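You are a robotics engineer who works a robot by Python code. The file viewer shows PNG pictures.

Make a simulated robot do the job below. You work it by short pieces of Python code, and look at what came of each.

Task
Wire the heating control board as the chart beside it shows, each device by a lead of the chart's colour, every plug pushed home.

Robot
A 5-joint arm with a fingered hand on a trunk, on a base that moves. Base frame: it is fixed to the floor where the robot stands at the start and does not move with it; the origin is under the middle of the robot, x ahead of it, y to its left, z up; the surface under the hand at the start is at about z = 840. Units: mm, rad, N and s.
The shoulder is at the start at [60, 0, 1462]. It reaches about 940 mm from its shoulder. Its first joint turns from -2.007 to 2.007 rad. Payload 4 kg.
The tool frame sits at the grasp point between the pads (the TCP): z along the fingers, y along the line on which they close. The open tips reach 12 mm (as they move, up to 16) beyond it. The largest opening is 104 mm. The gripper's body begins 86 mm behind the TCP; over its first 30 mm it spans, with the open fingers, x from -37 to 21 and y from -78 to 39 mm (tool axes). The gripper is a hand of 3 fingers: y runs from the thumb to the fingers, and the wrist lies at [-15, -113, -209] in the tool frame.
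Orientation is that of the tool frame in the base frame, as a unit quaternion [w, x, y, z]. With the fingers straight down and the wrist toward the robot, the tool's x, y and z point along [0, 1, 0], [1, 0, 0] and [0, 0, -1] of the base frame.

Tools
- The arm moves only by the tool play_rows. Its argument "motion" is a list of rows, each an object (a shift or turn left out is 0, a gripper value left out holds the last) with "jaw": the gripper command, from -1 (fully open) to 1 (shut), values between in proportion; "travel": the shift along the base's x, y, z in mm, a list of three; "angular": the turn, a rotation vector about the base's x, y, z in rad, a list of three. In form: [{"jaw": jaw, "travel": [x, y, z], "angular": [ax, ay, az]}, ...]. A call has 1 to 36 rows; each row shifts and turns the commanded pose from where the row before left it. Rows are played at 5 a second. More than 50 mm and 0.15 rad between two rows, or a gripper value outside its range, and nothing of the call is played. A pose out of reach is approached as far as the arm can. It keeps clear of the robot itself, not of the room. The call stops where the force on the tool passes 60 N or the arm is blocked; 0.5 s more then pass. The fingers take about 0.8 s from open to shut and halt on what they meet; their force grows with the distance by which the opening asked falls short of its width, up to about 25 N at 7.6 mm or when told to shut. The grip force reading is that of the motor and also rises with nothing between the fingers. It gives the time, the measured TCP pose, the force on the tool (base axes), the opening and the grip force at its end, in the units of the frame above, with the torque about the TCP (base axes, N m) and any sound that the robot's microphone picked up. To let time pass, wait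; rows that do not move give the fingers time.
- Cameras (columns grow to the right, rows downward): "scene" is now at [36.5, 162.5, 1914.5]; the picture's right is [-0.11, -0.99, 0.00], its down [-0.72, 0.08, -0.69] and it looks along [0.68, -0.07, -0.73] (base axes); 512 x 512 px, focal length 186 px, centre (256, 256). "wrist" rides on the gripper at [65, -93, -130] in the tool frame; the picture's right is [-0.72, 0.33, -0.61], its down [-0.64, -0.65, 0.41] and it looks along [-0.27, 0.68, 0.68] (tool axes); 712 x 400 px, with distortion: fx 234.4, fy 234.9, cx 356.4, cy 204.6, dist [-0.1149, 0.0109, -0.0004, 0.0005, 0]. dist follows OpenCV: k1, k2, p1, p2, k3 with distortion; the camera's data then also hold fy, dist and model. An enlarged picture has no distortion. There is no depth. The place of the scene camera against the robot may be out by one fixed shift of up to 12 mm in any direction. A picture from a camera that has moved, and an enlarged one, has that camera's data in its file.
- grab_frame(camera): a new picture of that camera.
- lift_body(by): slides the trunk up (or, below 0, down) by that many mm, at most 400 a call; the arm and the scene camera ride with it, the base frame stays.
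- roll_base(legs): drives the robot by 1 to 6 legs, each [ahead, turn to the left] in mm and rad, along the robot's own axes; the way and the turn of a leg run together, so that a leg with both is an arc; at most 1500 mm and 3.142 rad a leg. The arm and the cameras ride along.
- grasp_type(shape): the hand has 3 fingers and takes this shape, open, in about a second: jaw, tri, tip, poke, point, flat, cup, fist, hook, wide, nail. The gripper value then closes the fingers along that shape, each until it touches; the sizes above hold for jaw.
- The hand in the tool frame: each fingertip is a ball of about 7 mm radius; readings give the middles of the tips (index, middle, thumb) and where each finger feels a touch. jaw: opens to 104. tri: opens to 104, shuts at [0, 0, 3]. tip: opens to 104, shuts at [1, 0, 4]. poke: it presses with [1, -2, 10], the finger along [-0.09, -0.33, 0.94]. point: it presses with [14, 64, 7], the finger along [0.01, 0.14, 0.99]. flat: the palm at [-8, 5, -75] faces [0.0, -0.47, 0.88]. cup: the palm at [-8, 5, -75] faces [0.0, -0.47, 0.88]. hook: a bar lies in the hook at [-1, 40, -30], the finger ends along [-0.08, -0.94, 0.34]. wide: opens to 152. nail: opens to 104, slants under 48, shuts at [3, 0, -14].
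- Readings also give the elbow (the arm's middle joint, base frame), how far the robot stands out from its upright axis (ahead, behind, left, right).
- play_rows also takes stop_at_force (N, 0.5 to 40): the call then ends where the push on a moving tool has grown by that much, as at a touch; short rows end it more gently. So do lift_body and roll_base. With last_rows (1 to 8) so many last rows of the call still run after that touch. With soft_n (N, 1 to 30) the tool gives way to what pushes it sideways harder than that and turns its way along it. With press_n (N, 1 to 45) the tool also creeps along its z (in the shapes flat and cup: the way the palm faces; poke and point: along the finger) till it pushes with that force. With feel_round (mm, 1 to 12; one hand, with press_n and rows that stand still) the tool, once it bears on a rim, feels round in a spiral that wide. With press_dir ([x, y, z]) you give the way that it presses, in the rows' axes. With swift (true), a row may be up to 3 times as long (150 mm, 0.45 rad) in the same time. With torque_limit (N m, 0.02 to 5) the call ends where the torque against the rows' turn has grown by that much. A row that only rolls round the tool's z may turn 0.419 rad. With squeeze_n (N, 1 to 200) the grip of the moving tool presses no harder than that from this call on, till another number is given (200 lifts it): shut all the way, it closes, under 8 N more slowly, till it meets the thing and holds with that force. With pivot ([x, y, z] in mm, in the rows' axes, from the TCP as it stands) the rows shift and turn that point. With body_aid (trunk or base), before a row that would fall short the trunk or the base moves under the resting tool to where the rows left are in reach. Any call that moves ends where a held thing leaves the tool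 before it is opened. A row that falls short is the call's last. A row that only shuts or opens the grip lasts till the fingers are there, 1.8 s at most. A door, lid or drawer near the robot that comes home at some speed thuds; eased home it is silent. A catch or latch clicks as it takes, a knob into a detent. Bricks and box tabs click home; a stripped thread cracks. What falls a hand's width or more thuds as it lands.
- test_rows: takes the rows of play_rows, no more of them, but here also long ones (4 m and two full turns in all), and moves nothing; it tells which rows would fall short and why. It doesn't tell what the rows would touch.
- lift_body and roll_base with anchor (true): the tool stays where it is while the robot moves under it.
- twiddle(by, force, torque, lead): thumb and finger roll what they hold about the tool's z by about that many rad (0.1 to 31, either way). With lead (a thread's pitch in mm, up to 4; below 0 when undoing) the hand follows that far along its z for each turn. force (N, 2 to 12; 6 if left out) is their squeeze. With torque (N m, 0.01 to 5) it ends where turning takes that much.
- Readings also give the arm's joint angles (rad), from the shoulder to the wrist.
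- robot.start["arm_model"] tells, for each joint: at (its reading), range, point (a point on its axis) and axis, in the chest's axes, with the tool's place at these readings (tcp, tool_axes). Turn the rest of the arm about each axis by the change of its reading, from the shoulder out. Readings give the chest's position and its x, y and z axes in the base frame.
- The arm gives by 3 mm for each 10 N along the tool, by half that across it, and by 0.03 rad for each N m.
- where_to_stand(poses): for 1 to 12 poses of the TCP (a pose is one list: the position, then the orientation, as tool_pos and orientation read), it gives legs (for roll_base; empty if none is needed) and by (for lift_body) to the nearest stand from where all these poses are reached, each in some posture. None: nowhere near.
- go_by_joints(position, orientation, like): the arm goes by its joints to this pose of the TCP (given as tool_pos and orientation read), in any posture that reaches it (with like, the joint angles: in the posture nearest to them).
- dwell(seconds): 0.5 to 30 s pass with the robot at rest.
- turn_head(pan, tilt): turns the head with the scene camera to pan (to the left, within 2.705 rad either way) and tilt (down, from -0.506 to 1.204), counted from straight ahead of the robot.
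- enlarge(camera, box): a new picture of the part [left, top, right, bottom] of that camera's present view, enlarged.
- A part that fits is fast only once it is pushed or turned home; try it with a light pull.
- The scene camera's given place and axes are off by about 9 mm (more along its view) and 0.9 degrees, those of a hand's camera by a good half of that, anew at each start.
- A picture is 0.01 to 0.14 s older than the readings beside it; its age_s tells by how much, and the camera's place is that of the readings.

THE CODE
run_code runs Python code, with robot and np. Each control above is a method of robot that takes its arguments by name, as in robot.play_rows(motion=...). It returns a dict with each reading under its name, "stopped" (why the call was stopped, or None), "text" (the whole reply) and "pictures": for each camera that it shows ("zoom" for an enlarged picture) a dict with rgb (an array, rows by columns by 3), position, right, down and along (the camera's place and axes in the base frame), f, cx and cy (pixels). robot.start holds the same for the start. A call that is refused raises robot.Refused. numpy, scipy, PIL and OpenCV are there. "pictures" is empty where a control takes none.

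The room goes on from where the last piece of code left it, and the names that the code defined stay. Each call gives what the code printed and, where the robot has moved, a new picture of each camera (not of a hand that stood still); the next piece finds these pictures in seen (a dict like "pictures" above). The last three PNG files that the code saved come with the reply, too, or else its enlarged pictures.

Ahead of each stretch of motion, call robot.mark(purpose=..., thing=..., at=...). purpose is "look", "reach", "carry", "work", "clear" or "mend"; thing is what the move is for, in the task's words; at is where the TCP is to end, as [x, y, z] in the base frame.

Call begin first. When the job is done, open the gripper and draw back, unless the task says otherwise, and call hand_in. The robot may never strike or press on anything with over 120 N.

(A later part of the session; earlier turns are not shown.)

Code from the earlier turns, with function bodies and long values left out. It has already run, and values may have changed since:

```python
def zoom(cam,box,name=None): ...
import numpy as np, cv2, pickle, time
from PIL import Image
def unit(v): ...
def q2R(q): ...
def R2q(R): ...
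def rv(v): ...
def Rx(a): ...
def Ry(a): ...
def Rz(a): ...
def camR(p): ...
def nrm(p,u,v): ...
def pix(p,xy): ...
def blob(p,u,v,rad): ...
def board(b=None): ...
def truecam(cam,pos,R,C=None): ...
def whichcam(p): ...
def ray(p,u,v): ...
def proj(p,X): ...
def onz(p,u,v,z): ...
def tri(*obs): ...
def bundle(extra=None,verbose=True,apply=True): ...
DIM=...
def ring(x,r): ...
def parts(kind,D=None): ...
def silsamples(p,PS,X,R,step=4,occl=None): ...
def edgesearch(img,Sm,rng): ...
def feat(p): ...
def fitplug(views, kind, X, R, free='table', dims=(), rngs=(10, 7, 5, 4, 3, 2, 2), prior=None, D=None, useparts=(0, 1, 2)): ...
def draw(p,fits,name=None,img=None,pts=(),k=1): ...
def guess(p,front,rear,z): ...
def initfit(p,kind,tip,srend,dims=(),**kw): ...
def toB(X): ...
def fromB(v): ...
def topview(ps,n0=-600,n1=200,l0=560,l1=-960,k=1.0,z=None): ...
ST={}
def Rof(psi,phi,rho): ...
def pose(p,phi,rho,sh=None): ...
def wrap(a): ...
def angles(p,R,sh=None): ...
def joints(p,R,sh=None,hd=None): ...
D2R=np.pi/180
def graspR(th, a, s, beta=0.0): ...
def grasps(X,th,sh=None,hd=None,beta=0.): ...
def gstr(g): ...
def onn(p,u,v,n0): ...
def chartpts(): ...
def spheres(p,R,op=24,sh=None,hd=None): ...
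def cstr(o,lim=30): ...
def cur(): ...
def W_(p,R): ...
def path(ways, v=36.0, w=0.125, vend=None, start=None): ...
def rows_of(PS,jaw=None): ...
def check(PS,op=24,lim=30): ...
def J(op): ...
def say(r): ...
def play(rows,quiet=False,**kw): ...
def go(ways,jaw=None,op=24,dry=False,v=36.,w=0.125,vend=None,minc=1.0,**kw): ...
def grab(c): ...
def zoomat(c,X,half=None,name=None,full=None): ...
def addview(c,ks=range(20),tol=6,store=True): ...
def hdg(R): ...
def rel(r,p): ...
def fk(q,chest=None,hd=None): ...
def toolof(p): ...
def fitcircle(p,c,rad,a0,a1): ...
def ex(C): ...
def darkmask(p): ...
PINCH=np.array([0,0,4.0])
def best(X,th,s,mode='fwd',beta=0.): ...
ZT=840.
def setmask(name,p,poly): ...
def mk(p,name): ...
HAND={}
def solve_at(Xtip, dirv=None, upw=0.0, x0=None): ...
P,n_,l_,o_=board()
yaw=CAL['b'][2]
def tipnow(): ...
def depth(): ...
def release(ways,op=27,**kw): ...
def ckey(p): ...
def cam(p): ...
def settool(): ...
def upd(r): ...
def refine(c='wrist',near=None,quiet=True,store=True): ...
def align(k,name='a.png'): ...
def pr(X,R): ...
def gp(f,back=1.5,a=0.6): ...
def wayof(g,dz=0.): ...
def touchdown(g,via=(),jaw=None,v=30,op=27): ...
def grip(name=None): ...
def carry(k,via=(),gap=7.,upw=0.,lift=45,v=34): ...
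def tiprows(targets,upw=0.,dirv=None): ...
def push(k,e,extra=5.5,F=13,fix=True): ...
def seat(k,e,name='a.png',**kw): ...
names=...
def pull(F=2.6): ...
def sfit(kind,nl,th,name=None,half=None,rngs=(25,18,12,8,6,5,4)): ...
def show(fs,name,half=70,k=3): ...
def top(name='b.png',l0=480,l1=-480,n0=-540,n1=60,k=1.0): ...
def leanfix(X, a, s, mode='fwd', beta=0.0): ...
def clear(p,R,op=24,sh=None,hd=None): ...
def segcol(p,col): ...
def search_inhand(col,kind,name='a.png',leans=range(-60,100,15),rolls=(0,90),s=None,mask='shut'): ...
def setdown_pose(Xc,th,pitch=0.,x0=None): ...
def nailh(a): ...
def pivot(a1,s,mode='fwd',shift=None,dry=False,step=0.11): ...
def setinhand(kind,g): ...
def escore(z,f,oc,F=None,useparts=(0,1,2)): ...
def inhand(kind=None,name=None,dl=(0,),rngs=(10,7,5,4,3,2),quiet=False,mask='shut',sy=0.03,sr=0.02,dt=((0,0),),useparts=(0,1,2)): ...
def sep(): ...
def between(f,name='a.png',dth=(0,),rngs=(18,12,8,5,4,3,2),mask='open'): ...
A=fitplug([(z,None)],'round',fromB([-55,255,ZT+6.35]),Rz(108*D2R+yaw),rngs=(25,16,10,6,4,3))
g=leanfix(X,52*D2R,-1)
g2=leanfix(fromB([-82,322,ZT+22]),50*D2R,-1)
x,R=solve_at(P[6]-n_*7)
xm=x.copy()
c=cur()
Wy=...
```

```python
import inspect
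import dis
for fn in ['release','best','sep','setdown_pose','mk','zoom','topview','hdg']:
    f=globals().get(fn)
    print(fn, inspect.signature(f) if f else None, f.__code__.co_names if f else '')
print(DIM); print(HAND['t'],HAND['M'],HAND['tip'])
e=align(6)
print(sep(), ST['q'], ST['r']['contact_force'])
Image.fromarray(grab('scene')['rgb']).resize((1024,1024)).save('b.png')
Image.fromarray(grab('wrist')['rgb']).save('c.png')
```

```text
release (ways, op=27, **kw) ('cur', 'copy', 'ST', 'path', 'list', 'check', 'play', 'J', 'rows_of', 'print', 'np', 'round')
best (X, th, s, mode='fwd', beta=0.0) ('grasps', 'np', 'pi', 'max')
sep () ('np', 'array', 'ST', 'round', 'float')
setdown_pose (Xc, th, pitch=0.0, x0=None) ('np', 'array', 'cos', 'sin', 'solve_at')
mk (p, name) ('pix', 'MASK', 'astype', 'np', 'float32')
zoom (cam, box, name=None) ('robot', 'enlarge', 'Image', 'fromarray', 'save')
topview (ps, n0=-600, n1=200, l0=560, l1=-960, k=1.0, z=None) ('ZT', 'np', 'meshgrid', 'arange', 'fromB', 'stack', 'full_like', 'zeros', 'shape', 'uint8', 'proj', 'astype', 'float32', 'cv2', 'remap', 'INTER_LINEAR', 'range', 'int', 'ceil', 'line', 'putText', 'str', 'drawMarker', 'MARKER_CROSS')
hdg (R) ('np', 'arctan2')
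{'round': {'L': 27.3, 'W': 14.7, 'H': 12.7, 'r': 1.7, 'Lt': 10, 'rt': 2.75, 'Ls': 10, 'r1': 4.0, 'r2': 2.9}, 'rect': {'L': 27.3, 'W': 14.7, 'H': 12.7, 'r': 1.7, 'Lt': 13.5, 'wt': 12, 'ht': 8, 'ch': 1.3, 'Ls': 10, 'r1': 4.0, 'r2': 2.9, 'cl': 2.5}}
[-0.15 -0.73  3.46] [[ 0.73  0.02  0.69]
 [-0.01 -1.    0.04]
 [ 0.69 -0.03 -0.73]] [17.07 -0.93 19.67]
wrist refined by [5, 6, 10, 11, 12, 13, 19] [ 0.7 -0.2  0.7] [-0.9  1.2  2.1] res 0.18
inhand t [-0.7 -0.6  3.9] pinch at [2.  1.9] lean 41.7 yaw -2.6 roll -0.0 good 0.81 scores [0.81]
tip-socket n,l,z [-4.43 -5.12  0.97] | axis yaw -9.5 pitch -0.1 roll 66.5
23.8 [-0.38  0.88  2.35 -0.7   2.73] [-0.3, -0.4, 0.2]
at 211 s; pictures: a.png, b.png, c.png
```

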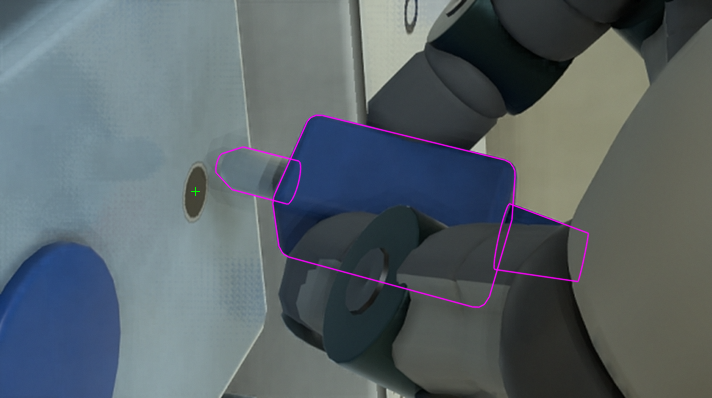

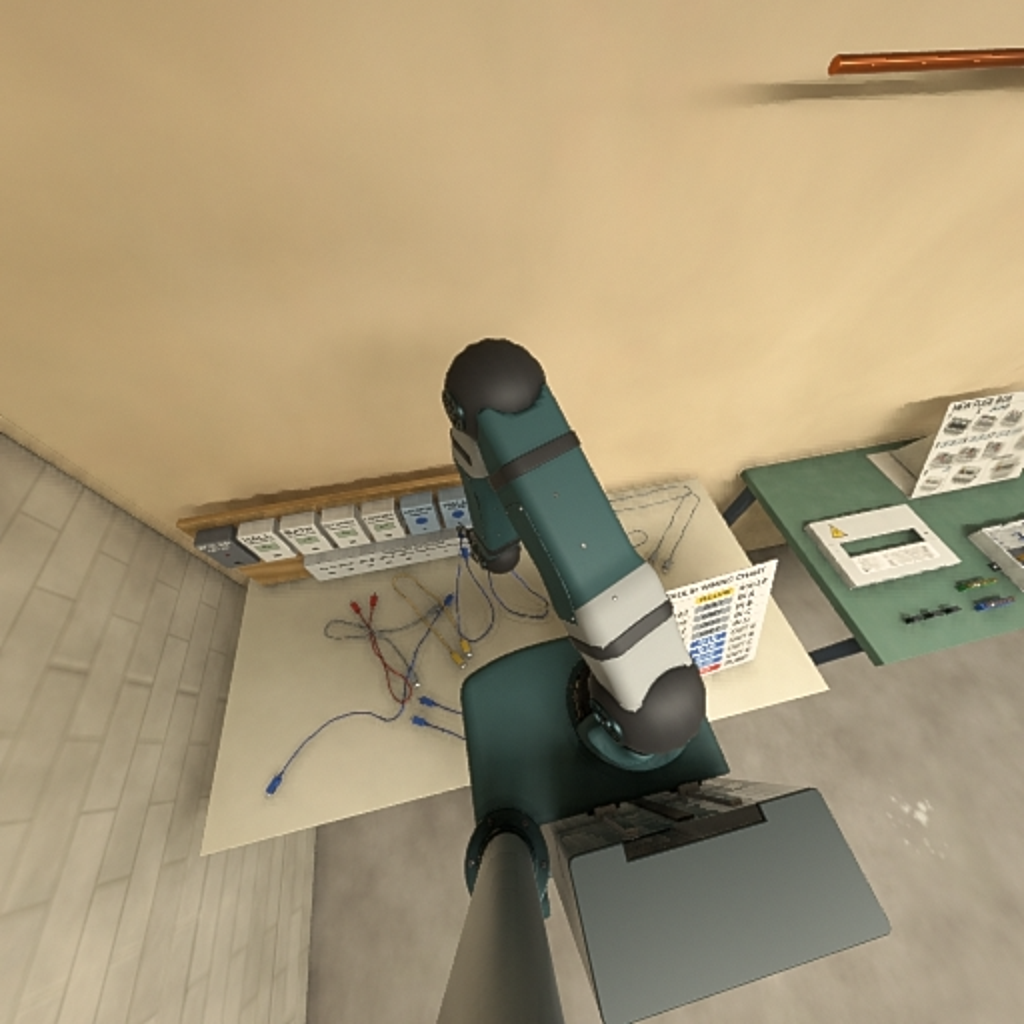

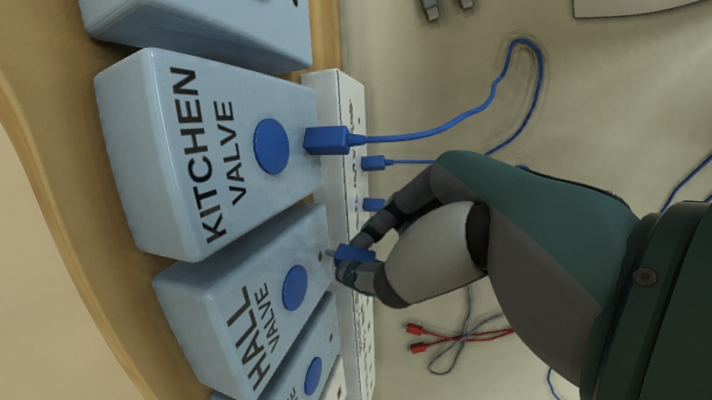

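```python
lat=-(e-n_*(e@n_))
x,R=solve_at(tipnow()+lat,n_,x0=cur());print(np.round(x,2),cstr(clear(x[:3],R,14)))
robot.mark(purpose='carry',thing='blue plug to HALL VALVE',at=[float(v) for v in x[:3]])
Q=ST['R']@HAND['M'];t0=tipnow();c=cur();PS=[]
for t in (0,0.35,0.75,1):
    xx,R=solve_at(t0+lat*t,unit(Q[:,0]*(1-t)+n_*t),x0=c);PS.append((xx[:3],R))
check(PS,14)
play(rows_of(PS));e=align(6);print(sep())
```

```text
[ 873.75  -90.48 1047.4     1.      2.51] dev 20 tip; joint 24 [-0.36  0.85  2.33 -0.6   2.51]
rows 3 | dev 19 tip@1; joint 22 [-0.37  0.86  2.34 -0.66  2.66]@1
t 212.2 stop: None B [ -29.1 -129.6 1046.9] F [-0.4, 0.5, -0.5] w 11.1 gf 10.5 ['touch: [[1.6, 6.8, 2.8], -, [0.7, -7.5, 2.3]]']
wrist refined by [5, 6, 11, 12, 13, 14] [-0.  -1.2  0.5] [1.1 1.5 3.6] res 0.16
inhand t [-1.3 -0.8  3. ] pinch at [2.4 0.4] lean 40.7 yaw -1.5 roll 0.3 good 0.82 scores [0.82]
tip-socket n,l,z [-4.34 -0.85 -0.94] | axis yaw -1.8 pitch -0.8 roll 58.9
24.1
at 213 s; pictures: scene, wrist, a.png
```

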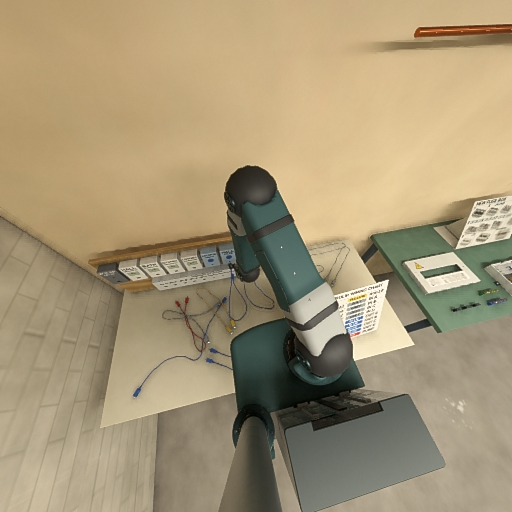

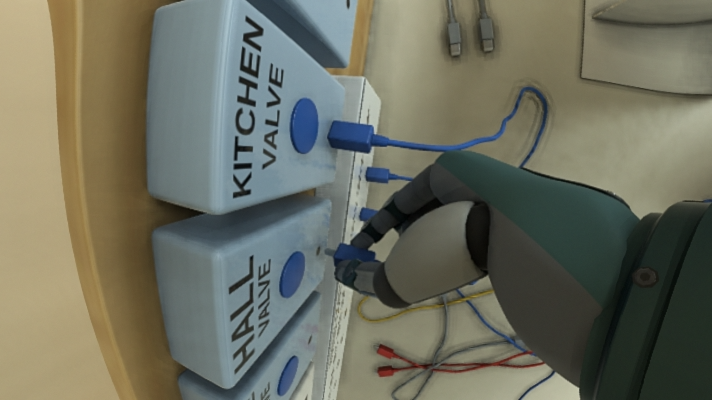

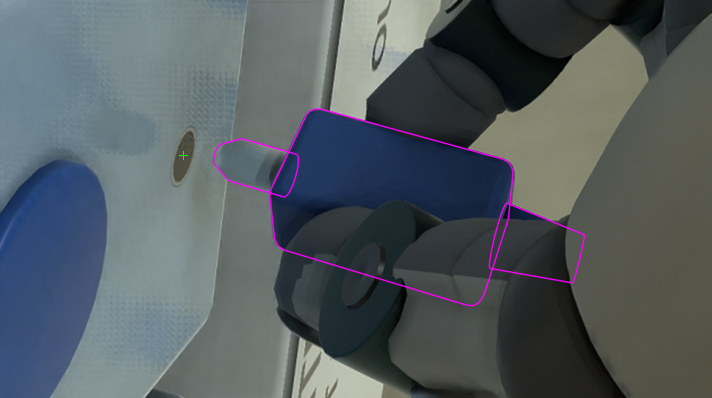

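```python
e=seat(6,e);print(sep())
```

```text
t 215.4 stop: stopped in row 10: the force on the tool changed by as much as was asked; the commanded pose now lies on the row's line, as far along as the tool got B [ -19.4 -132.5 1046.8] F [-6.0, -0.8, 1.3] w 9.6 gf 25.1 ['touch: [[0.8, 7.0, 2.5], -, [-0.4, -7.9, 3.3]]']
wrist refined by [5] [-0.3  0.3  0.8] [ 1.6 -0.2  0.1] res 0.02
inhand t [-2.8  0.3  3.3] pinch at [2.2 2.1] lean 43.7 yaw -7.7 roll -4.6 good 0.86 scores [0.71]
tip-socket n,l,z [ 4.65  0.25 -0.09] | axis yaw 6.0 pitch 3.4 roll 52.5
22.8
at 215 s; pictures: scene, wrist, a.png
```

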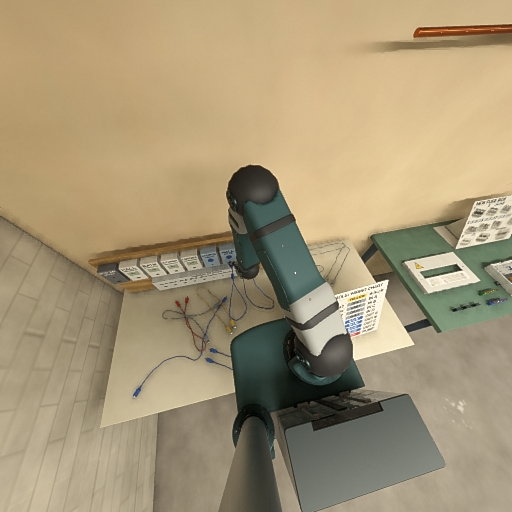

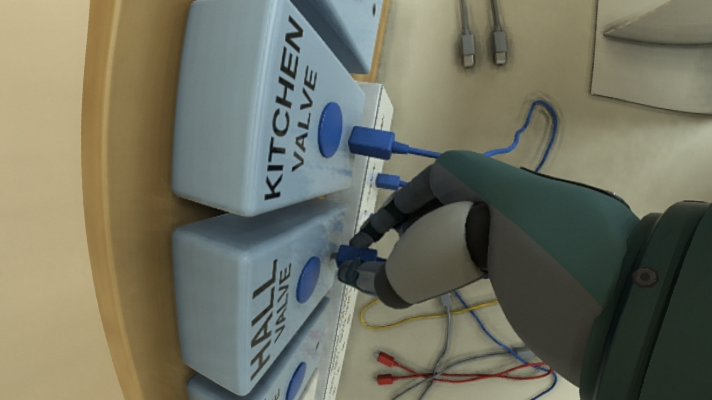

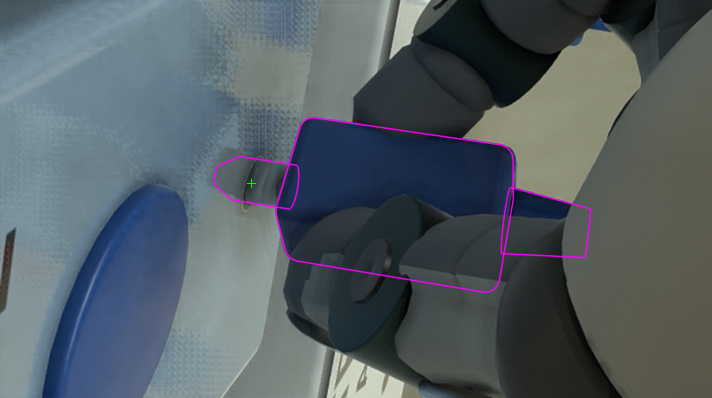

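```python
robot.mark(purpose='work',thing='push the plug home in HALL VALVE',at=[float(x) for x in P[6]-n_*16])
r=play(tiprows([n_*0.0,n_*1.5,n_*3.2,n_*5,n_*7,n_*9],dirv=n_),stop_at_force=11)
if 'snap' in r['text']: pull()
e=align(6);print(sep())
```

```text
t 216.8 stop: None B [ -15.  -128.2 1048.8] F [-11.1, -1.3, -0.3] w 10.6 gf 25.2 ['touch: [[1.3, 8.3, 2.6], -, [1.1, -8.1, 1.1]]', 'heard: snap']
t 217.7 stop: None B [ -17.1 -127.3 1048.1] F [1.5, 0.7, -1.1] w 10.5 gf 24.8 ['mean force: [1.88, 0.66, -1.45]', 'touch: [[2.6, 6.8, 2.5], -, [2.9, -7.7, 3.1]]']
wrist refined by [5] [-0.4  0.1 -1.2] [-0.3 -0.2 -0.3] res 0.01
inhand t [-0.4 -0.3  3.2] pinch at [2.  2.4] lean 42.8 yaw -3.6 roll 3.3 good 0.84 scores [0.67]
tip-socket n,l,z [ 9.22 -0.67  0.72] | axis yaw -2.5 pitch -2.6 roll 63.6
23.5
at 218 s; pictures: scene, wrist, a.png
```

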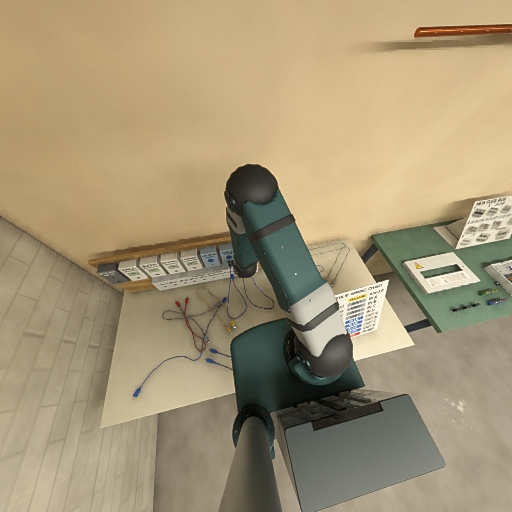

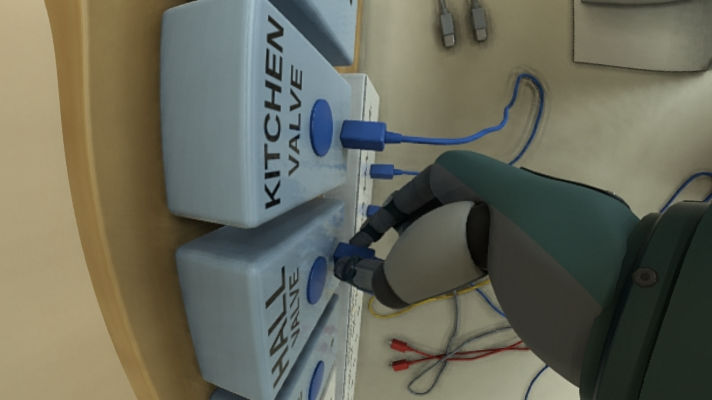

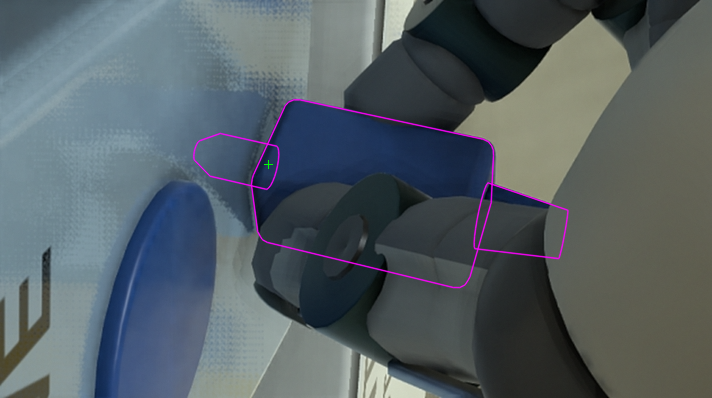

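```python
refine('scene')
im=top('b.png',l0=480,l1=-300,n0=-540,n1=60,k=1.5)
fy=sfit('rect',(-125,-17),-70);fa=sfit('rect',(-262,-62),-150);fb=sfit('rect',(-240,-85),-170);fx=sfit('rect',(-280,48),-155)
show([fy,fa,fb,fx],'a.png')
```

```text
scene refined by [0, 1, 2, 3, 4, 5, 10, 11, 12, 13, 14, 15, 16] [-0.3  0.2  0.3] [ 0.  -0.  -0.2] res 0.08
rect [-128.5  -18.5] heading -64.2 good 0.89
rect [-260.2  -57.7] heading -149.8 good 0.82
rect [-236.4  -83.6] heading -164.3 good 0.89
rect [-278.6   51.7] heading -158.9 good 0.71
at 218 s; pictures: b.png, a.png
```

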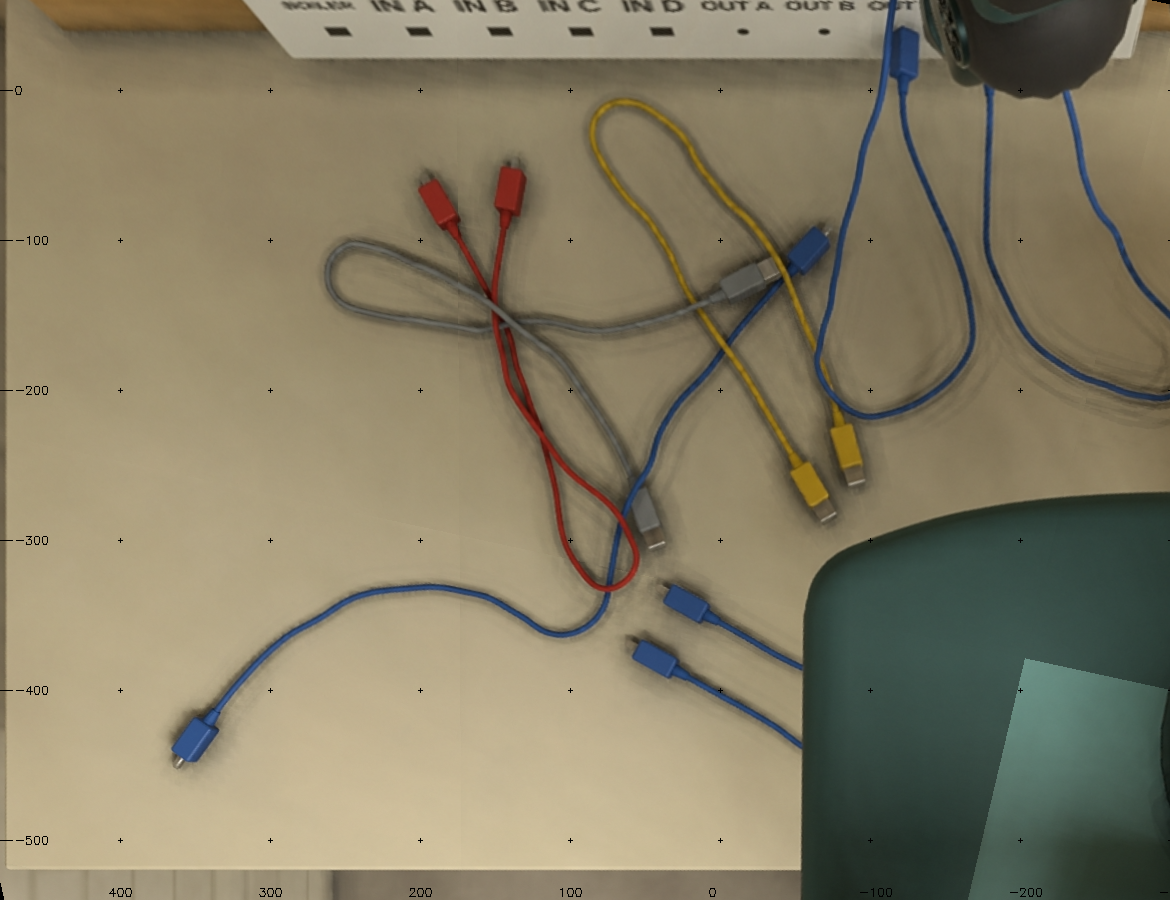

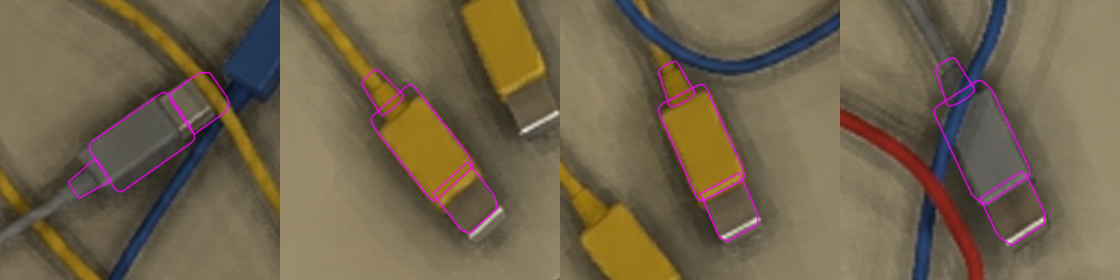

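```python
th=-67*D2R+yaw
X=gp(fy,2.5)
for g in grasps(X,th): print(gstr(g),np.round([g['phi'],g['rho']],2),cstr(clear(g['p'],g['R'],24)))
def rollat(k,a,s=1,kind='rect'):
    keep=dict(HAND);M=graspR(0,a*D2R,s).T;t=PINCH+M@np.array([1.5,0,-3.0]);HAND.update(kind=kind,M=M,t=t,tip=t+M[:,0]*(DIM[kind]['L']/2+DIM[kind]['Lt']))
    g=best(P[k]-n_*16,yaw,s);x,R=solve_at(P[k]+n_*DIM[kind]['Lt'],x0=np.r_[g['p'],g['phi'],g['rho']]);Q=R@M;HAND.clear();HAND.update(keep)
    return np.degrees(np.arctan2(Q[2,1],Q[2,2])),np.degrees(np.arccos(Q[:,0]@n_)),cstr(clear(x[:3],R,14))
for k in (13,1,10,0):
    a0=best(P[k]-n_*16,yaw,1)['a']/D2R
    for da in(-6,-3,0,4): print(names[k],round(a0+da),np.round(rollat(k,a0+da)[:2],1),rollat(k,a0+da)[2])
for a in (44,48,52):
    g=leanfix(fromB([-92,15,ZT+11]),a*D2R,1);print(a,np.degrees(g['th']-yaw),cstr(clear(g['p'],g['R'],27),45))
print(cur())
```

```text
(L fwd a=-11 m=0.61) [0.9  0.31] tips 4 tip; table 22 idx
(R rev a=17 m=0.34) [ 2.27 -2.67] dev 3 wrist; wc 16 cam; tips 4 tip; table 21 idx
code104:7: RuntimeWarning: invalid value encountered in arccos
  return np.degrees(np.arctan2(Q[2,1],Q[2,2])),np.degrees(np.arccos(Q[:,0]@n_)),cstr(clear(x[:3],R,14))
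IN C 48 [-5.1  nan] wc 8 tip
IN C 51 [-2.7  0. ] wc 8 tip
IN C 54 [-0.1  nan] wc 8 tip
IN C 58 [3.9 nan] wc 8 tip
HALL THERMOSTAT 27 [-7.8  0. ] dev 8 tip
HALL THERMOSTAT 30 [-4.1  0. ] dev 8 tip
HALL THERMOSTAT 33 [-0.1  nan] dev 8 tip
HALL THERMOSTAT 37 [5.9 nan] dev 8 tip
BOILER 31 [-7. nan] wc 8 tip
BOILER 34 [-3.7  0. ] wc 8 tip
BOILER 37 [-0.1  0. ] wc 8 tip
BOILER 41 [5.2 nan] wc 8 tip
BOILER RELAY 22 [-8.8  0. ] dev 6 mid; joint -15 [-1.01  1.63  0.21  0.7  -0.72]
BOILER RELAY 25 [-4.6  nan] dev 8 tip; joint 3 [-1.01  1.56  0.39  0.5  -0.73]
BOILER RELAY 28 [-0.1  0. ] dev 8 tip; joint 19 [-1.01  1.43  0.68  0.24 -0.73]
BOILER RELAY 32 [6.7 nan] dev 8 tip
44 -4.169353856166548 tips 3 tip; table 14 idx
48 -2.007602508060217 tips 3 tip; table 13 idx
52 -0.12151889813784 tips 3 tip; table 12 idx
[ 887.31  -87.65 1049.12    1.04    2.59]
at 218 s; pictures: none, as the robot has not moved
```

```python
g=best(X,-63*D2R+yaw,1);print(gstr(g))
c=cur();w1=c.copy();w1[:3]-=ST['R'][:,2]*36
W=[w1,np.r_[fromB([-140,-140,1050]),0.95,1.9],np.r_[fromB([-140,-50,945]),g['phi'],0.65],wayof(g,32)]
go(W,dry=True,op=27)
robot.mark(purpose='clear',thing='blue plug in HALL VALVE',at=[float(v) for v in w1[:3]])
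```

```text
(L fwd a=-8 m=0.61)
rows 25 | dev 13 tip@1; joint -5 [-0.38  0.88  2.62 -0.98  1.9 ]@8
at 218 s; pictures: none, as the robot has not moved
```

```python
for w2 in ([-120,-130,1045,1.1,2.0],[-125,-120,1035,1.15,1.9],[-130,-115,1030,1.1,1.8]):
    W=[w1,np.r_[fromB(w2[:3]),w2[3:]],np.r_[fromB([-135,-45,945]),g['phi']+0.05,0.65],wayof(g,32)]
    PS=go(W,dry=True,op=27)
# cable of the hall valve, from the scene picture and the wrist picture
cab=fromB(np.array([[-37,-126,1046],[-55,-124,1040],[-72,-120,1020],[-85,-112,985],[-95,-103,940],[-110,-90,890],[-135,-75,855],[-170,-65,843]],float))
def cabclear(PS,cab,op=27,skip=3):
    t=np.linspace(0,len(cab)-1,60);Cb=np.array([np.interp(t,range(len(cab)),cab[:,j]) for j in range(3)]).T;b=(1e9,)
    for i,(p,R) in enumerate(PS):
        if i<skip: continue
        C,rr,nm,q,m=spheres(p,R,op);d=np.linalg.norm(C[:,None]-Cb[None],axis=2).min(1)-rr;j=np.argmin(d)
        if d[j]<b[0]: b=(round(d[j],1),nm[j],i)
    return b
print(cabclear(PS,cab))
```

```text
rows 25 | dev 13 tip@1; joint 4 [-0.4   0.78  2.52 -0.63  2.02]@7
rows 25 | dev 13 tip@1; joint 7 [-0.4   0.77  2.5  -0.56  2.15]@6
rows 25 | dev 13 tip@1; joint 5 [-0.41  0.8   2.51 -0.65  2.04]@7
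(np.float64(10.4), 'idx', 15)
at 218 s; pictures: none, as the robot has not moved
```

```python
W=[w1,np.r_[fromB([-128,-122,1035]),1.15,1.9],np.r_[fromB([-142,-45,950]),g['phi']+0.05,0.65],wayof(g,32)]
PS=go(W,dry=True,op=27);print(cabclear(PS,cab))
robot.mark(purpose='clear',thing='blue plug in HALL VALVE, then on to the grey lead',at=[float(v) for v in W[-1][:3]])
release(W,op=27)
refine(near=fy['X']);z=zoomat('wrist',fy['X'],half=70,full=ST['wf'])
f=fitplug([(z,mk(z,'open'))],'rect',fy['X'],fy['R'],free='all',rngs=(25,18,12,8,5,4,3),dims=('Lt',),prior=lambda X,Q:np.r_[(X[2]-ZT-6.5)/0.5,Q[2,1]/0.03,Q[2,0]/0.03]);draw(z,[f],'a.png')
print(toB(f['X']),np.degrees(hdg(f['R'])-yaw),f['good'],f['D'],f['R'][2])
```

```text
rows 25 | dev 13 tip@1; joint 6 [-0.41  0.77  2.5  -0.56  2.04]@7
(np.float64(15.9), 'idx', 15)
rows 25 | dev 15 tip@1; joint 6 [-0.41  0.77  2.5  -0.56  2.03]@7
t 224.6 stop: None B [-130.6  -17.3  884.8] F [0.1, -0.5, -0.5] w 29.2 gf 0.0 []
   miss [-1.7 -0.8 -1.5]
wrist refined by [4, 5, 10, 11, 12, 13] [-0.5  0.3  0.2] [ 0.1 -0.4  1.1] res 0.14
[-131.4   -15.21  850.12] -63.185536816635995 0.9873417721518988 {'L': 27.3, 'W': 14.7, 'H': 12.7, 'r': 1.7, 'Lt': np.float64(13.5), 'wt': 12, 'ht': 8, 'ch': 1.3, 'Ls': 10, 'r1': 4.0, 'r2': 2.9, 'cl': 2.5} [-0.01  0.    1.  ]
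at 225 s; pictures: scene, wrist, a.png
```

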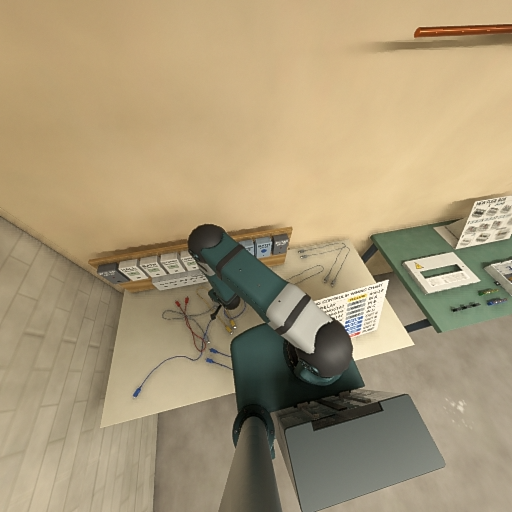

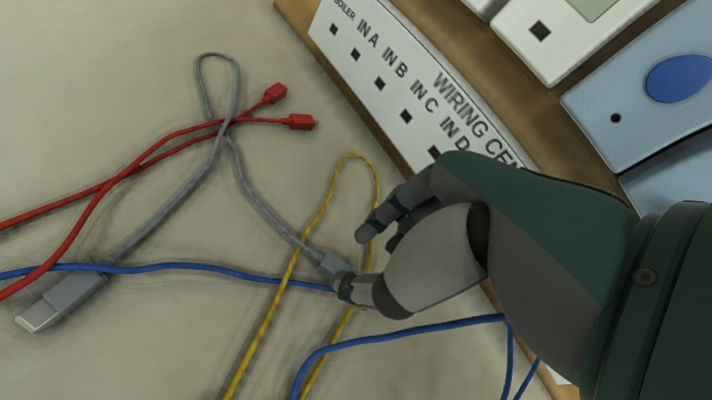

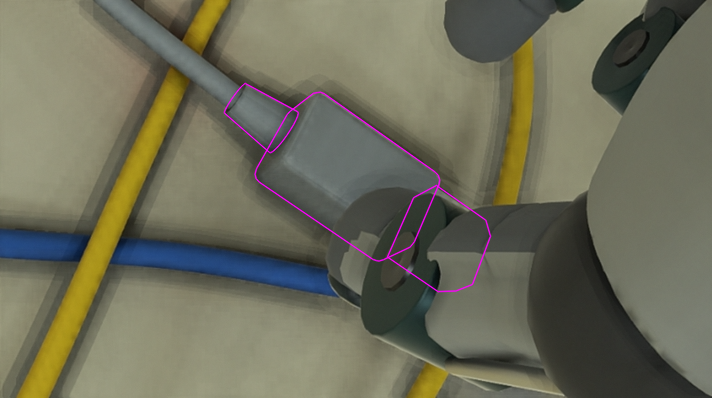

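```python
zy=z
zx=zoomat('wrist',fx['X'],half=62,full=ST['wf'])
pr=lambda X,Q:np.r_[Q[2,1]/0.01,Q[2,0]/0.02]
f=fitplug([(zy,mk(zy,'open')),(fy['z'],None)],'rect',fy['X'],f['R'],free='all',rngs=(18,12,8,5,4,3,2),dims=('L','W','H'),prior=pr,dw=0.3)
print(toB(f['X']),np.degrees(hdg(f['R'])-yaw),f['good'],{k:round(float(v),1) for k,v in f['D'].items()},f['R'][2])
h=fitplug([(zx,None),(fx['z'],None)],'rect',fx['X'],fx['R'],free='all',rngs=(25,18,12,8,5,4,3,2),dims=('L','W','H','Lt','wt','ht'),prior=pr,dw=0.5)
print(toB(h['X']),np.degrees(hdg(h['R'])-yaw),h['good'],{k:round(float(v),1) for k,v in h['D'].items()},h['R'][2])
Image.fromarray(np.vstack([draw(zy,[f]),draw(zx,[h]),zx['rgb']])).save('a.png')
f['z']=fy['z'];h['z']=fx['z'];show([f,h],'b.png')
```

```text
[-131.24  -17.11  851.44] -63.14144831449472 0.8947368421052632 {'L': 31.2, 'W': 14.9, 'H': 12.1, 'r': 1.7, 'Lt': 13.5, 'wt': 12.0, 'ht': 8.0, 'ch': 1.3, 'Ls': 10.0, 'r1': 4.0, 'r2': 2.9, 'cl': 2.5} [-0.02  0.    1.  ]
[-279.98   49.01  850.18] -164.28974293073077 0.9085239085239085 {'L': 25.1, 'W': 14.3, 'H': 18.3, 'r': 1.7, 'Lt': 13.4, 'wt': 12.5, 'ht': 8.3, 'ch': 1.3, 'Ls': 10.0, 'r1': 4.0, 'r2': 2.9, 'cl': 2.5} [-0.19 -0.18  0.96]
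at 225 s; pictures: a.png, b.png
```

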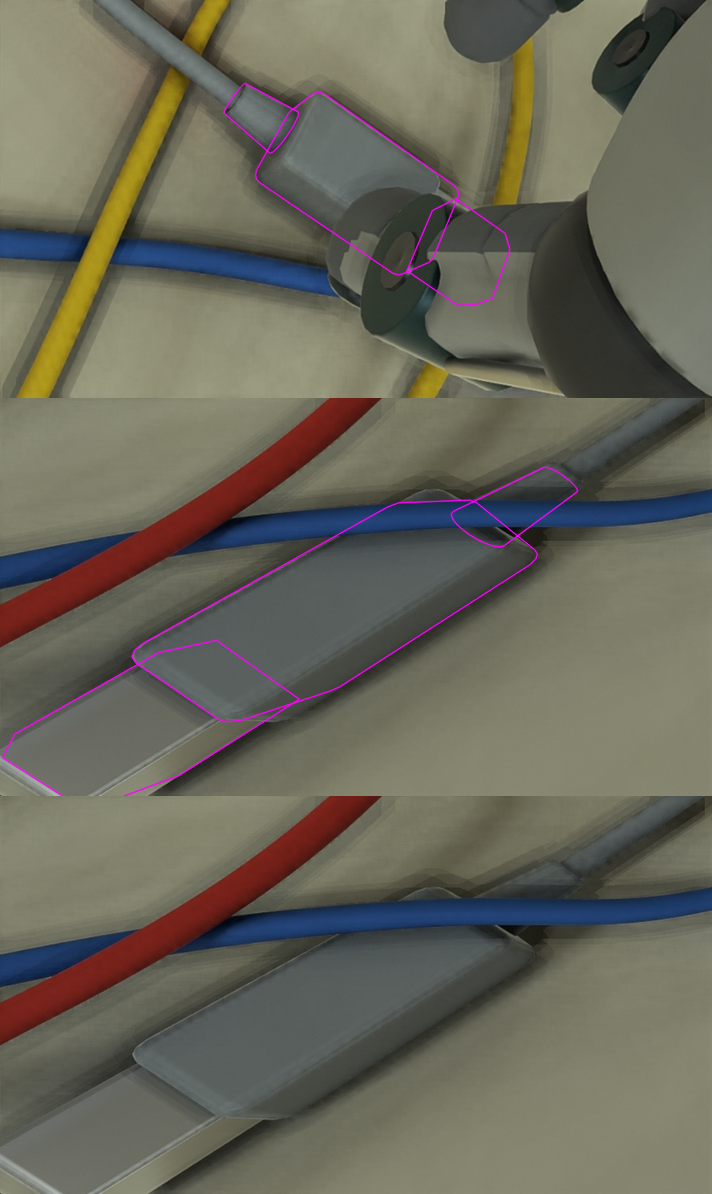

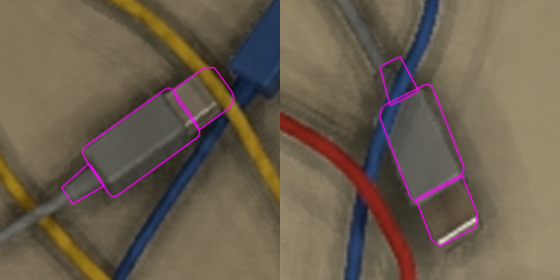

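```python
zx=zoomat('wrist',fx['X']+fx['R'][:,0]*4,half=75,full=ST['wf'])
out=[]
for H in (10,11,12,12.7):
    D=dict(DIM['rect']);D['H']=H;X0=fx['X'].copy();X0[2]=ZT+H/2
    h=fitplug([(zx,None),(fx['z'],None)],'rect',X0,Rz(-162*D2R+yaw),free='table',rngs=(14,10,8,5,4,3,2),dims=('L','W','Lt','wt','ht'),dw=0.3,D=D)
    print(H,toB(h['X']),np.degrees(hdg(h['R'])-yaw),round(h['good'],2),round(h['med'],2),{k:round(float(v),1) for k,v in h['D'].items()});out.append(draw(zx,[h]))
Image.fromarray(np.vstack([np.hstack(out[:2]),np.hstack([out[3],zx['rgb']])])).save('a.png')
```

```text
10 [-280.12   51.66  845.  ] -159.123884384172 0.9 0.07 {'L': 30.0, 'W': 16.4, 'H': 10.0, 'r': 1.7, 'Lt': 10.9, 'wt': 14.1, 'ht': 3.2, 'ch': 1.3, 'Ls': 10.0, 'r1': 4.0, 'r2': 2.9, 'cl': 2.5}
11 [-279.83   51.49  845.5 ] -158.9247665505632 0.87 0.17 {'L': 29.6, 'W': 16.0, 'H': 11.0, 'r': 1.7, 'Lt': 12.0, 'wt': 11.7, 'ht': 8.6, 'ch': 1.3, 'Ls': 10.0, 'r1': 4.0, 'r2': 2.9, 'cl': 2.5}
12 [-279.63   51.3   846.  ] -158.9815569133287 0.88 0.15 {'L': 29.5, 'W': 15.5, 'H': 12.0, 'r': 1.7, 'Lt': 12.1, 'wt': 11.7, 'ht': 8.5, 'ch': 1.3, 'Ls': 10.0, 'r1': 4.0, 'r2': 2.9, 'cl': 2.5}
12.7 [-279.66   51.11  846.35] -159.02636114078484 0.88 0.12 {'L': 29.7, 'W': 15.1, 'H': 12.7, 'r': 1.7, 'Lt': 11.7, 'wt': 11.6, 'ht': 8.5, 'ch': 1.3, 'Ls': 10.0, 'r1': 4.0, 'r2': 2.9, 'cl': 2.5}
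at 225 s; pictures: a.png
```

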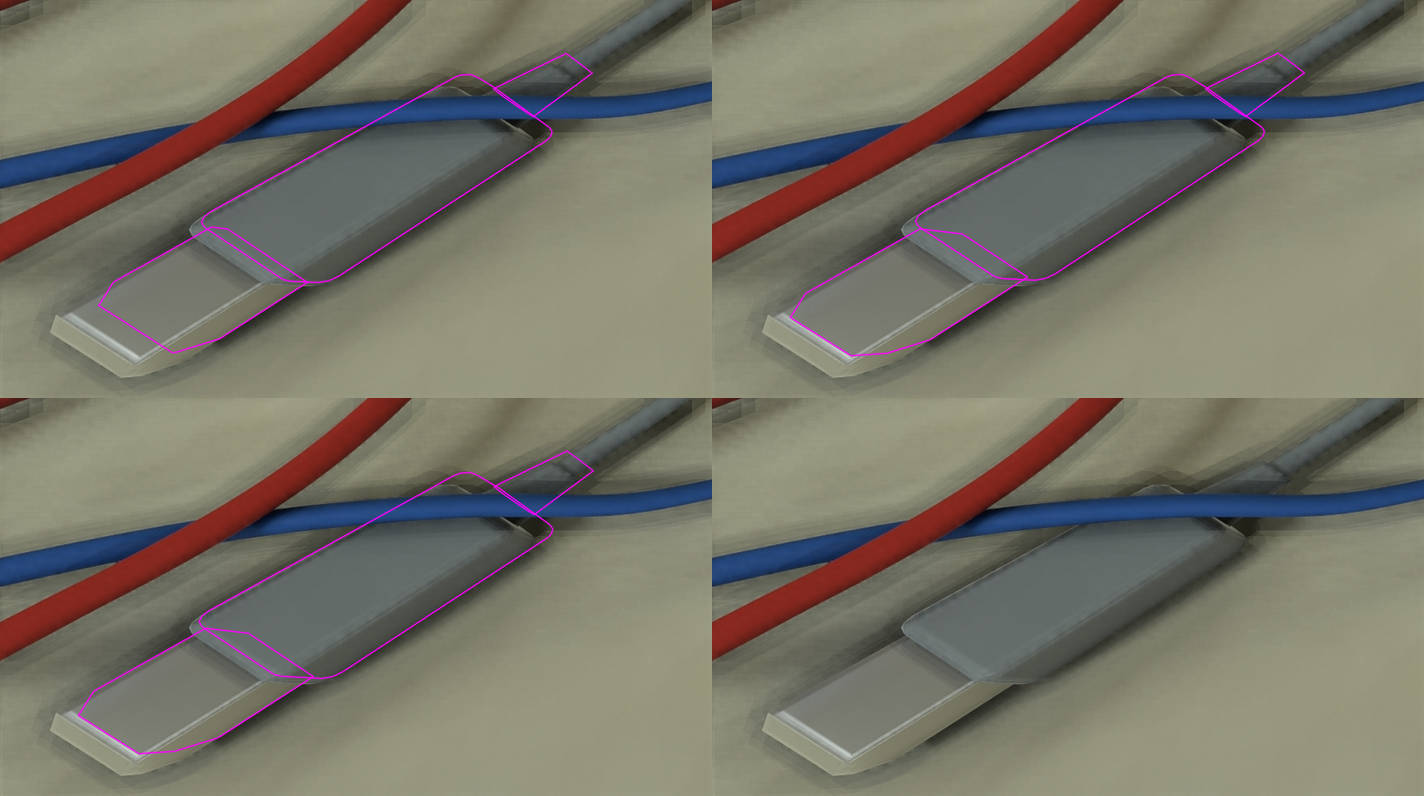

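```python
out=[]
for sh_,fr,dm in ((2.5,'table',('Lt','wt','ht','ch','cl')),(2.5,'tablez',('Lt','wt','ht','ch','cl')),(2.5,'table',('L','W','H','Lt','wt','ht','ch','cl'))):
    X0=h['X']+h['R'][:,0]*sh_;X0[2]=ZT+6.35;D=dict(DIM['rect']);D['Lt']=14;D['wt']=11.7;D['ht']=8.4
    h2=fitplug([(zx,None)],'rect',X0,h['R'],free=fr,rngs=(5,4,3,3,2,2),dims=dm,dw=0.3,D=D)
    print(toB(h2['X']),np.degrees(hdg(h2['R'])-yaw),round(h2['good'],2),round(h2['med'],2),{k:round(float(v),1) for k,v in h2['D'].items()});out.append(draw(zx,[h2],k=2)[100:796,60:1260])
Image.fromarray(np.vstack([out[0],out[2]])).save('a.png')
```

```text
[-281.72   50.5   846.35] -158.72354514928557 0.91 0.26 {'L': 27.3, 'W': 14.7, 'H': 12.7, 'r': 1.7, 'Lt': 13.3, 'wt': 13.0, 'ht': 5.5, 'ch': 1.3, 'Ls': 10.0, 'r1': 4.0, 'r2': 2.9, 'cl': 1.8}
[-280.13   48.95  850.45] -159.03026447935017 0.94 0.1 {'L': 27.3, 'W': 14.7, 'H': 12.7, 'r': 1.7, 'Lt': 13.5, 'wt': 11.0, 'ht': 9.0, 'ch': 1.1, 'Ls': 10.0, 'r1': 4.0, 'r2': 2.9, 'cl': 2.4}
[-281.4    50.46  846.35] -158.92601392996755 0.94 0.1 {'L': 27.8, 'W': 15.1, 'H': 12.7, 'r': 1.7, 'Lt': 13.8, 'wt': 11.4, 'ht': 9.0, 'ch': 1.2, 'Ls': 10.0, 'r1': 4.0, 'r2': 2.9, 'cl': 2.4}
at 225 s; pictures: a.png
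```

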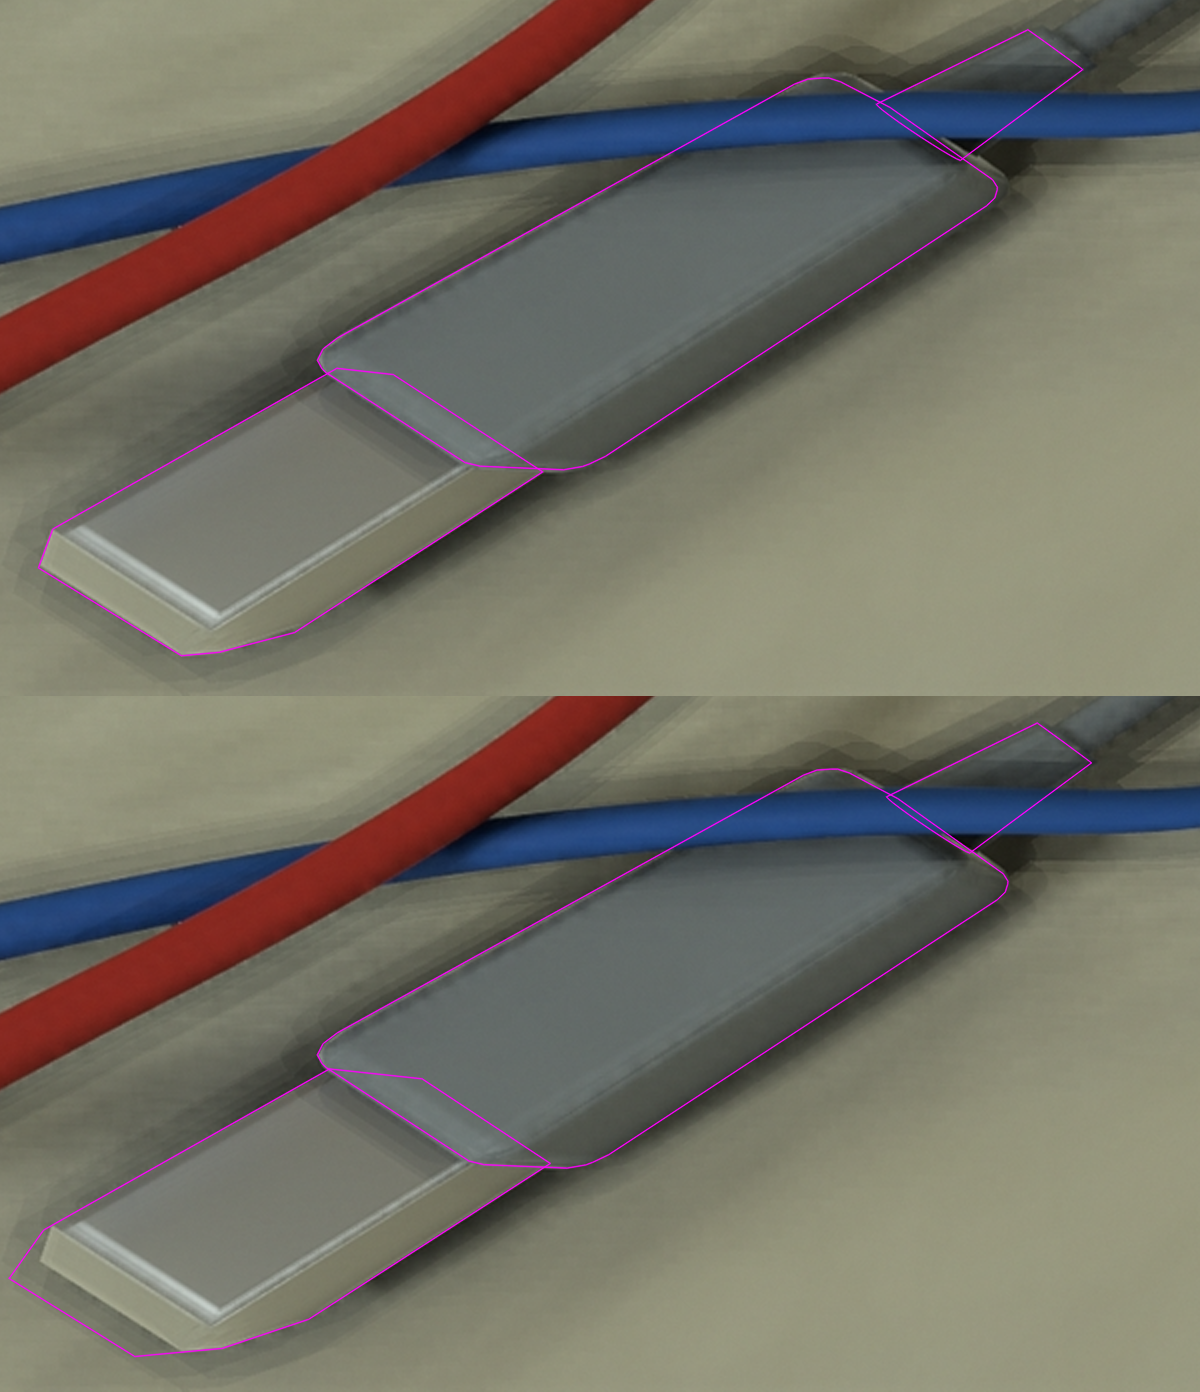

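```python
DIM['rect'].update(L=27.8,W=15.,H=12.7,Lt=13.,wt=11.6,ht=8.2,ch=1.2,cl=2.2)
X0=fy['X'].copy();X0[2]=ZT+7.5
f=fitplug([(zy,mk(zy,'open'))],'rect',X0,Rz(-63*D2R+yaw),free='table',rngs=(14,10,8,5,4,3,2));print(toB(f['X']),np.degrees(hdg(f['R'])-yaw),f['good'])
g=best(gp(f,2.5),hdg(f['R'])+3*D2R,1);print(gstr(g))
robot.mark(purpose='reach',thing='grey plug',at=[float(v) for v in g['p']])
touchdown(g,jaw=J(21),op=21,v=20)
h=between(f)
```

```text
[-129.81  -15.27  847.5 ] -63.74350137339141 0.9746835443037974
(L fwd a=-7 m=0.62)
rows 4 | tips 6 tip@4; table 24 idx@4
t 225.9 stop: None B [-129.2  -13.7  856.1] F [0.2, -1.0, -0.1] w 20.0 gf 0.0 []
   miss [ 1.1  0.4 -0.3] [ 2. -1.  1.]
t 227.2 stop: stopped in row 3: the force on the tool changed by as much as was asked; the commanded pose now lies on the row's line, as far along as the tool got B [-128.9  -14.1  856. ] F [0.2, 0.4, 1.0] w 21.9 gf 0.0 []
between: t [-3.6 -0.8  8.5] along 3.2 yaw -6.3 heading -67.0 scores [0.68]
at 227 s; pictures: scene, wrist, a.png
```

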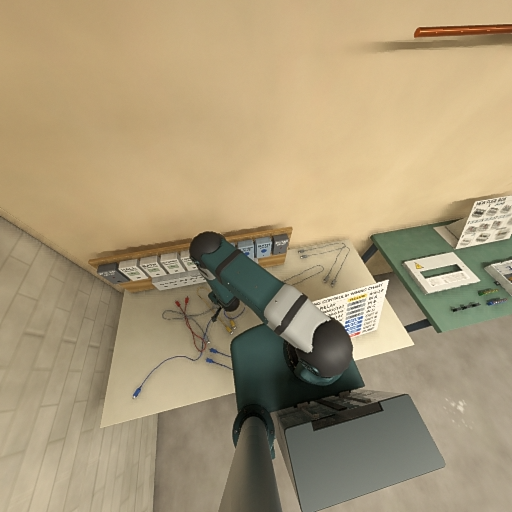

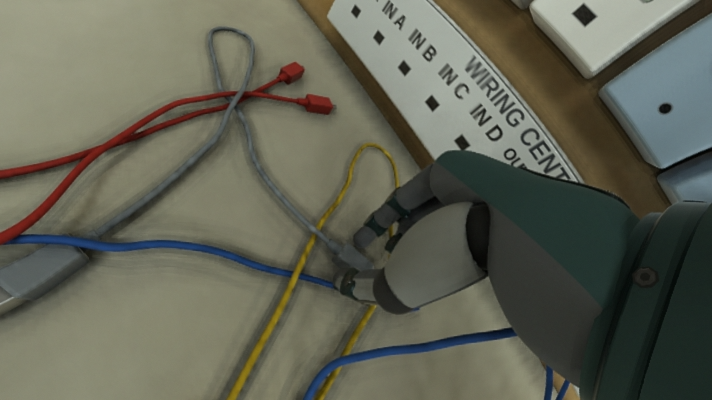

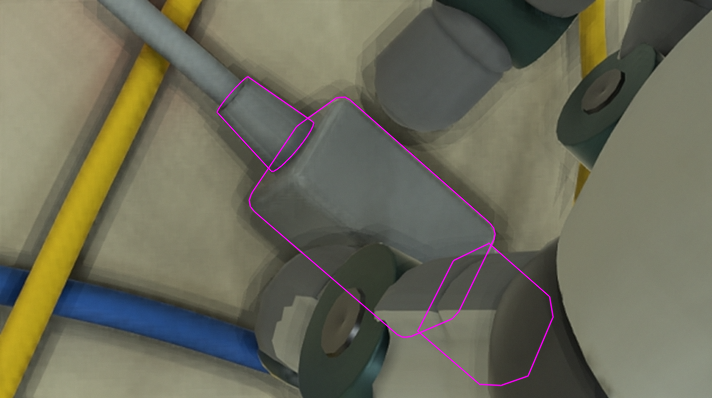

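```python
robot.mark(purpose='carry',thing='grey plug: slide it round to face the board',at=[float(v) for v in fromB([-94,15,853])])
r=play([{'jaw':1.0}],squeeze_n=5);print(sep());inhand(name='a.png')
X0=ST['p']+ST['R']@PINCH;print(toB(X0));sh_=fromB([-94,15,0])-X0;sh_[2]=0
PS=pivot(52*D2R,1,shift=sh_,dry=True,down=2.2);print(cabclear(PS,cab,op=14,skip=0))
C,rr,nm,q,m=spheres(*PS[-1]);print({n:np.round(toB(c)-[0,0,ZT]) for n,c in zip(nm,C) if n in('cam','thb','idx','wrist','hand','palm')})
```

```text
t 228.4 stop: None B [-129.   -14.1  856.2] F [-1.1, -0.4, 1.1] w 6.1 gf 5.5 ['mean force: [-0.78, -0.47, 1.7]', 'touch: [[0.6, 6.4, 4.4], -, [-0.2, -8.6, 3.5]]']
25.4
inhand t [-1.5 -1.2  7.6] pinch at [-1.6  3.5] lean -4.2 yaw -1.4 roll -0.2 good 1.00 scores [0.55]
[-130.    -12.79  852.59]
rows 15 | tips 4 tip@5; table 12 idx@15
lean -7 -> 52, heading -> -0
(np.float64(40.8), 'thb', 0)
{'idx': array([-158.,   47.,   50.]), 'thb': array([-157.,  -35.,   64.]), 'palm': array([-177.,  -35.,   87.]), 'hand': array([-221.,  -63.,  128.]), 'wrist': array([-253.,  -98.,  155.]), 'cam': array([-240.,  -78.,   43.])}
at 229 s; pictures: scene, wrist, a.png
```

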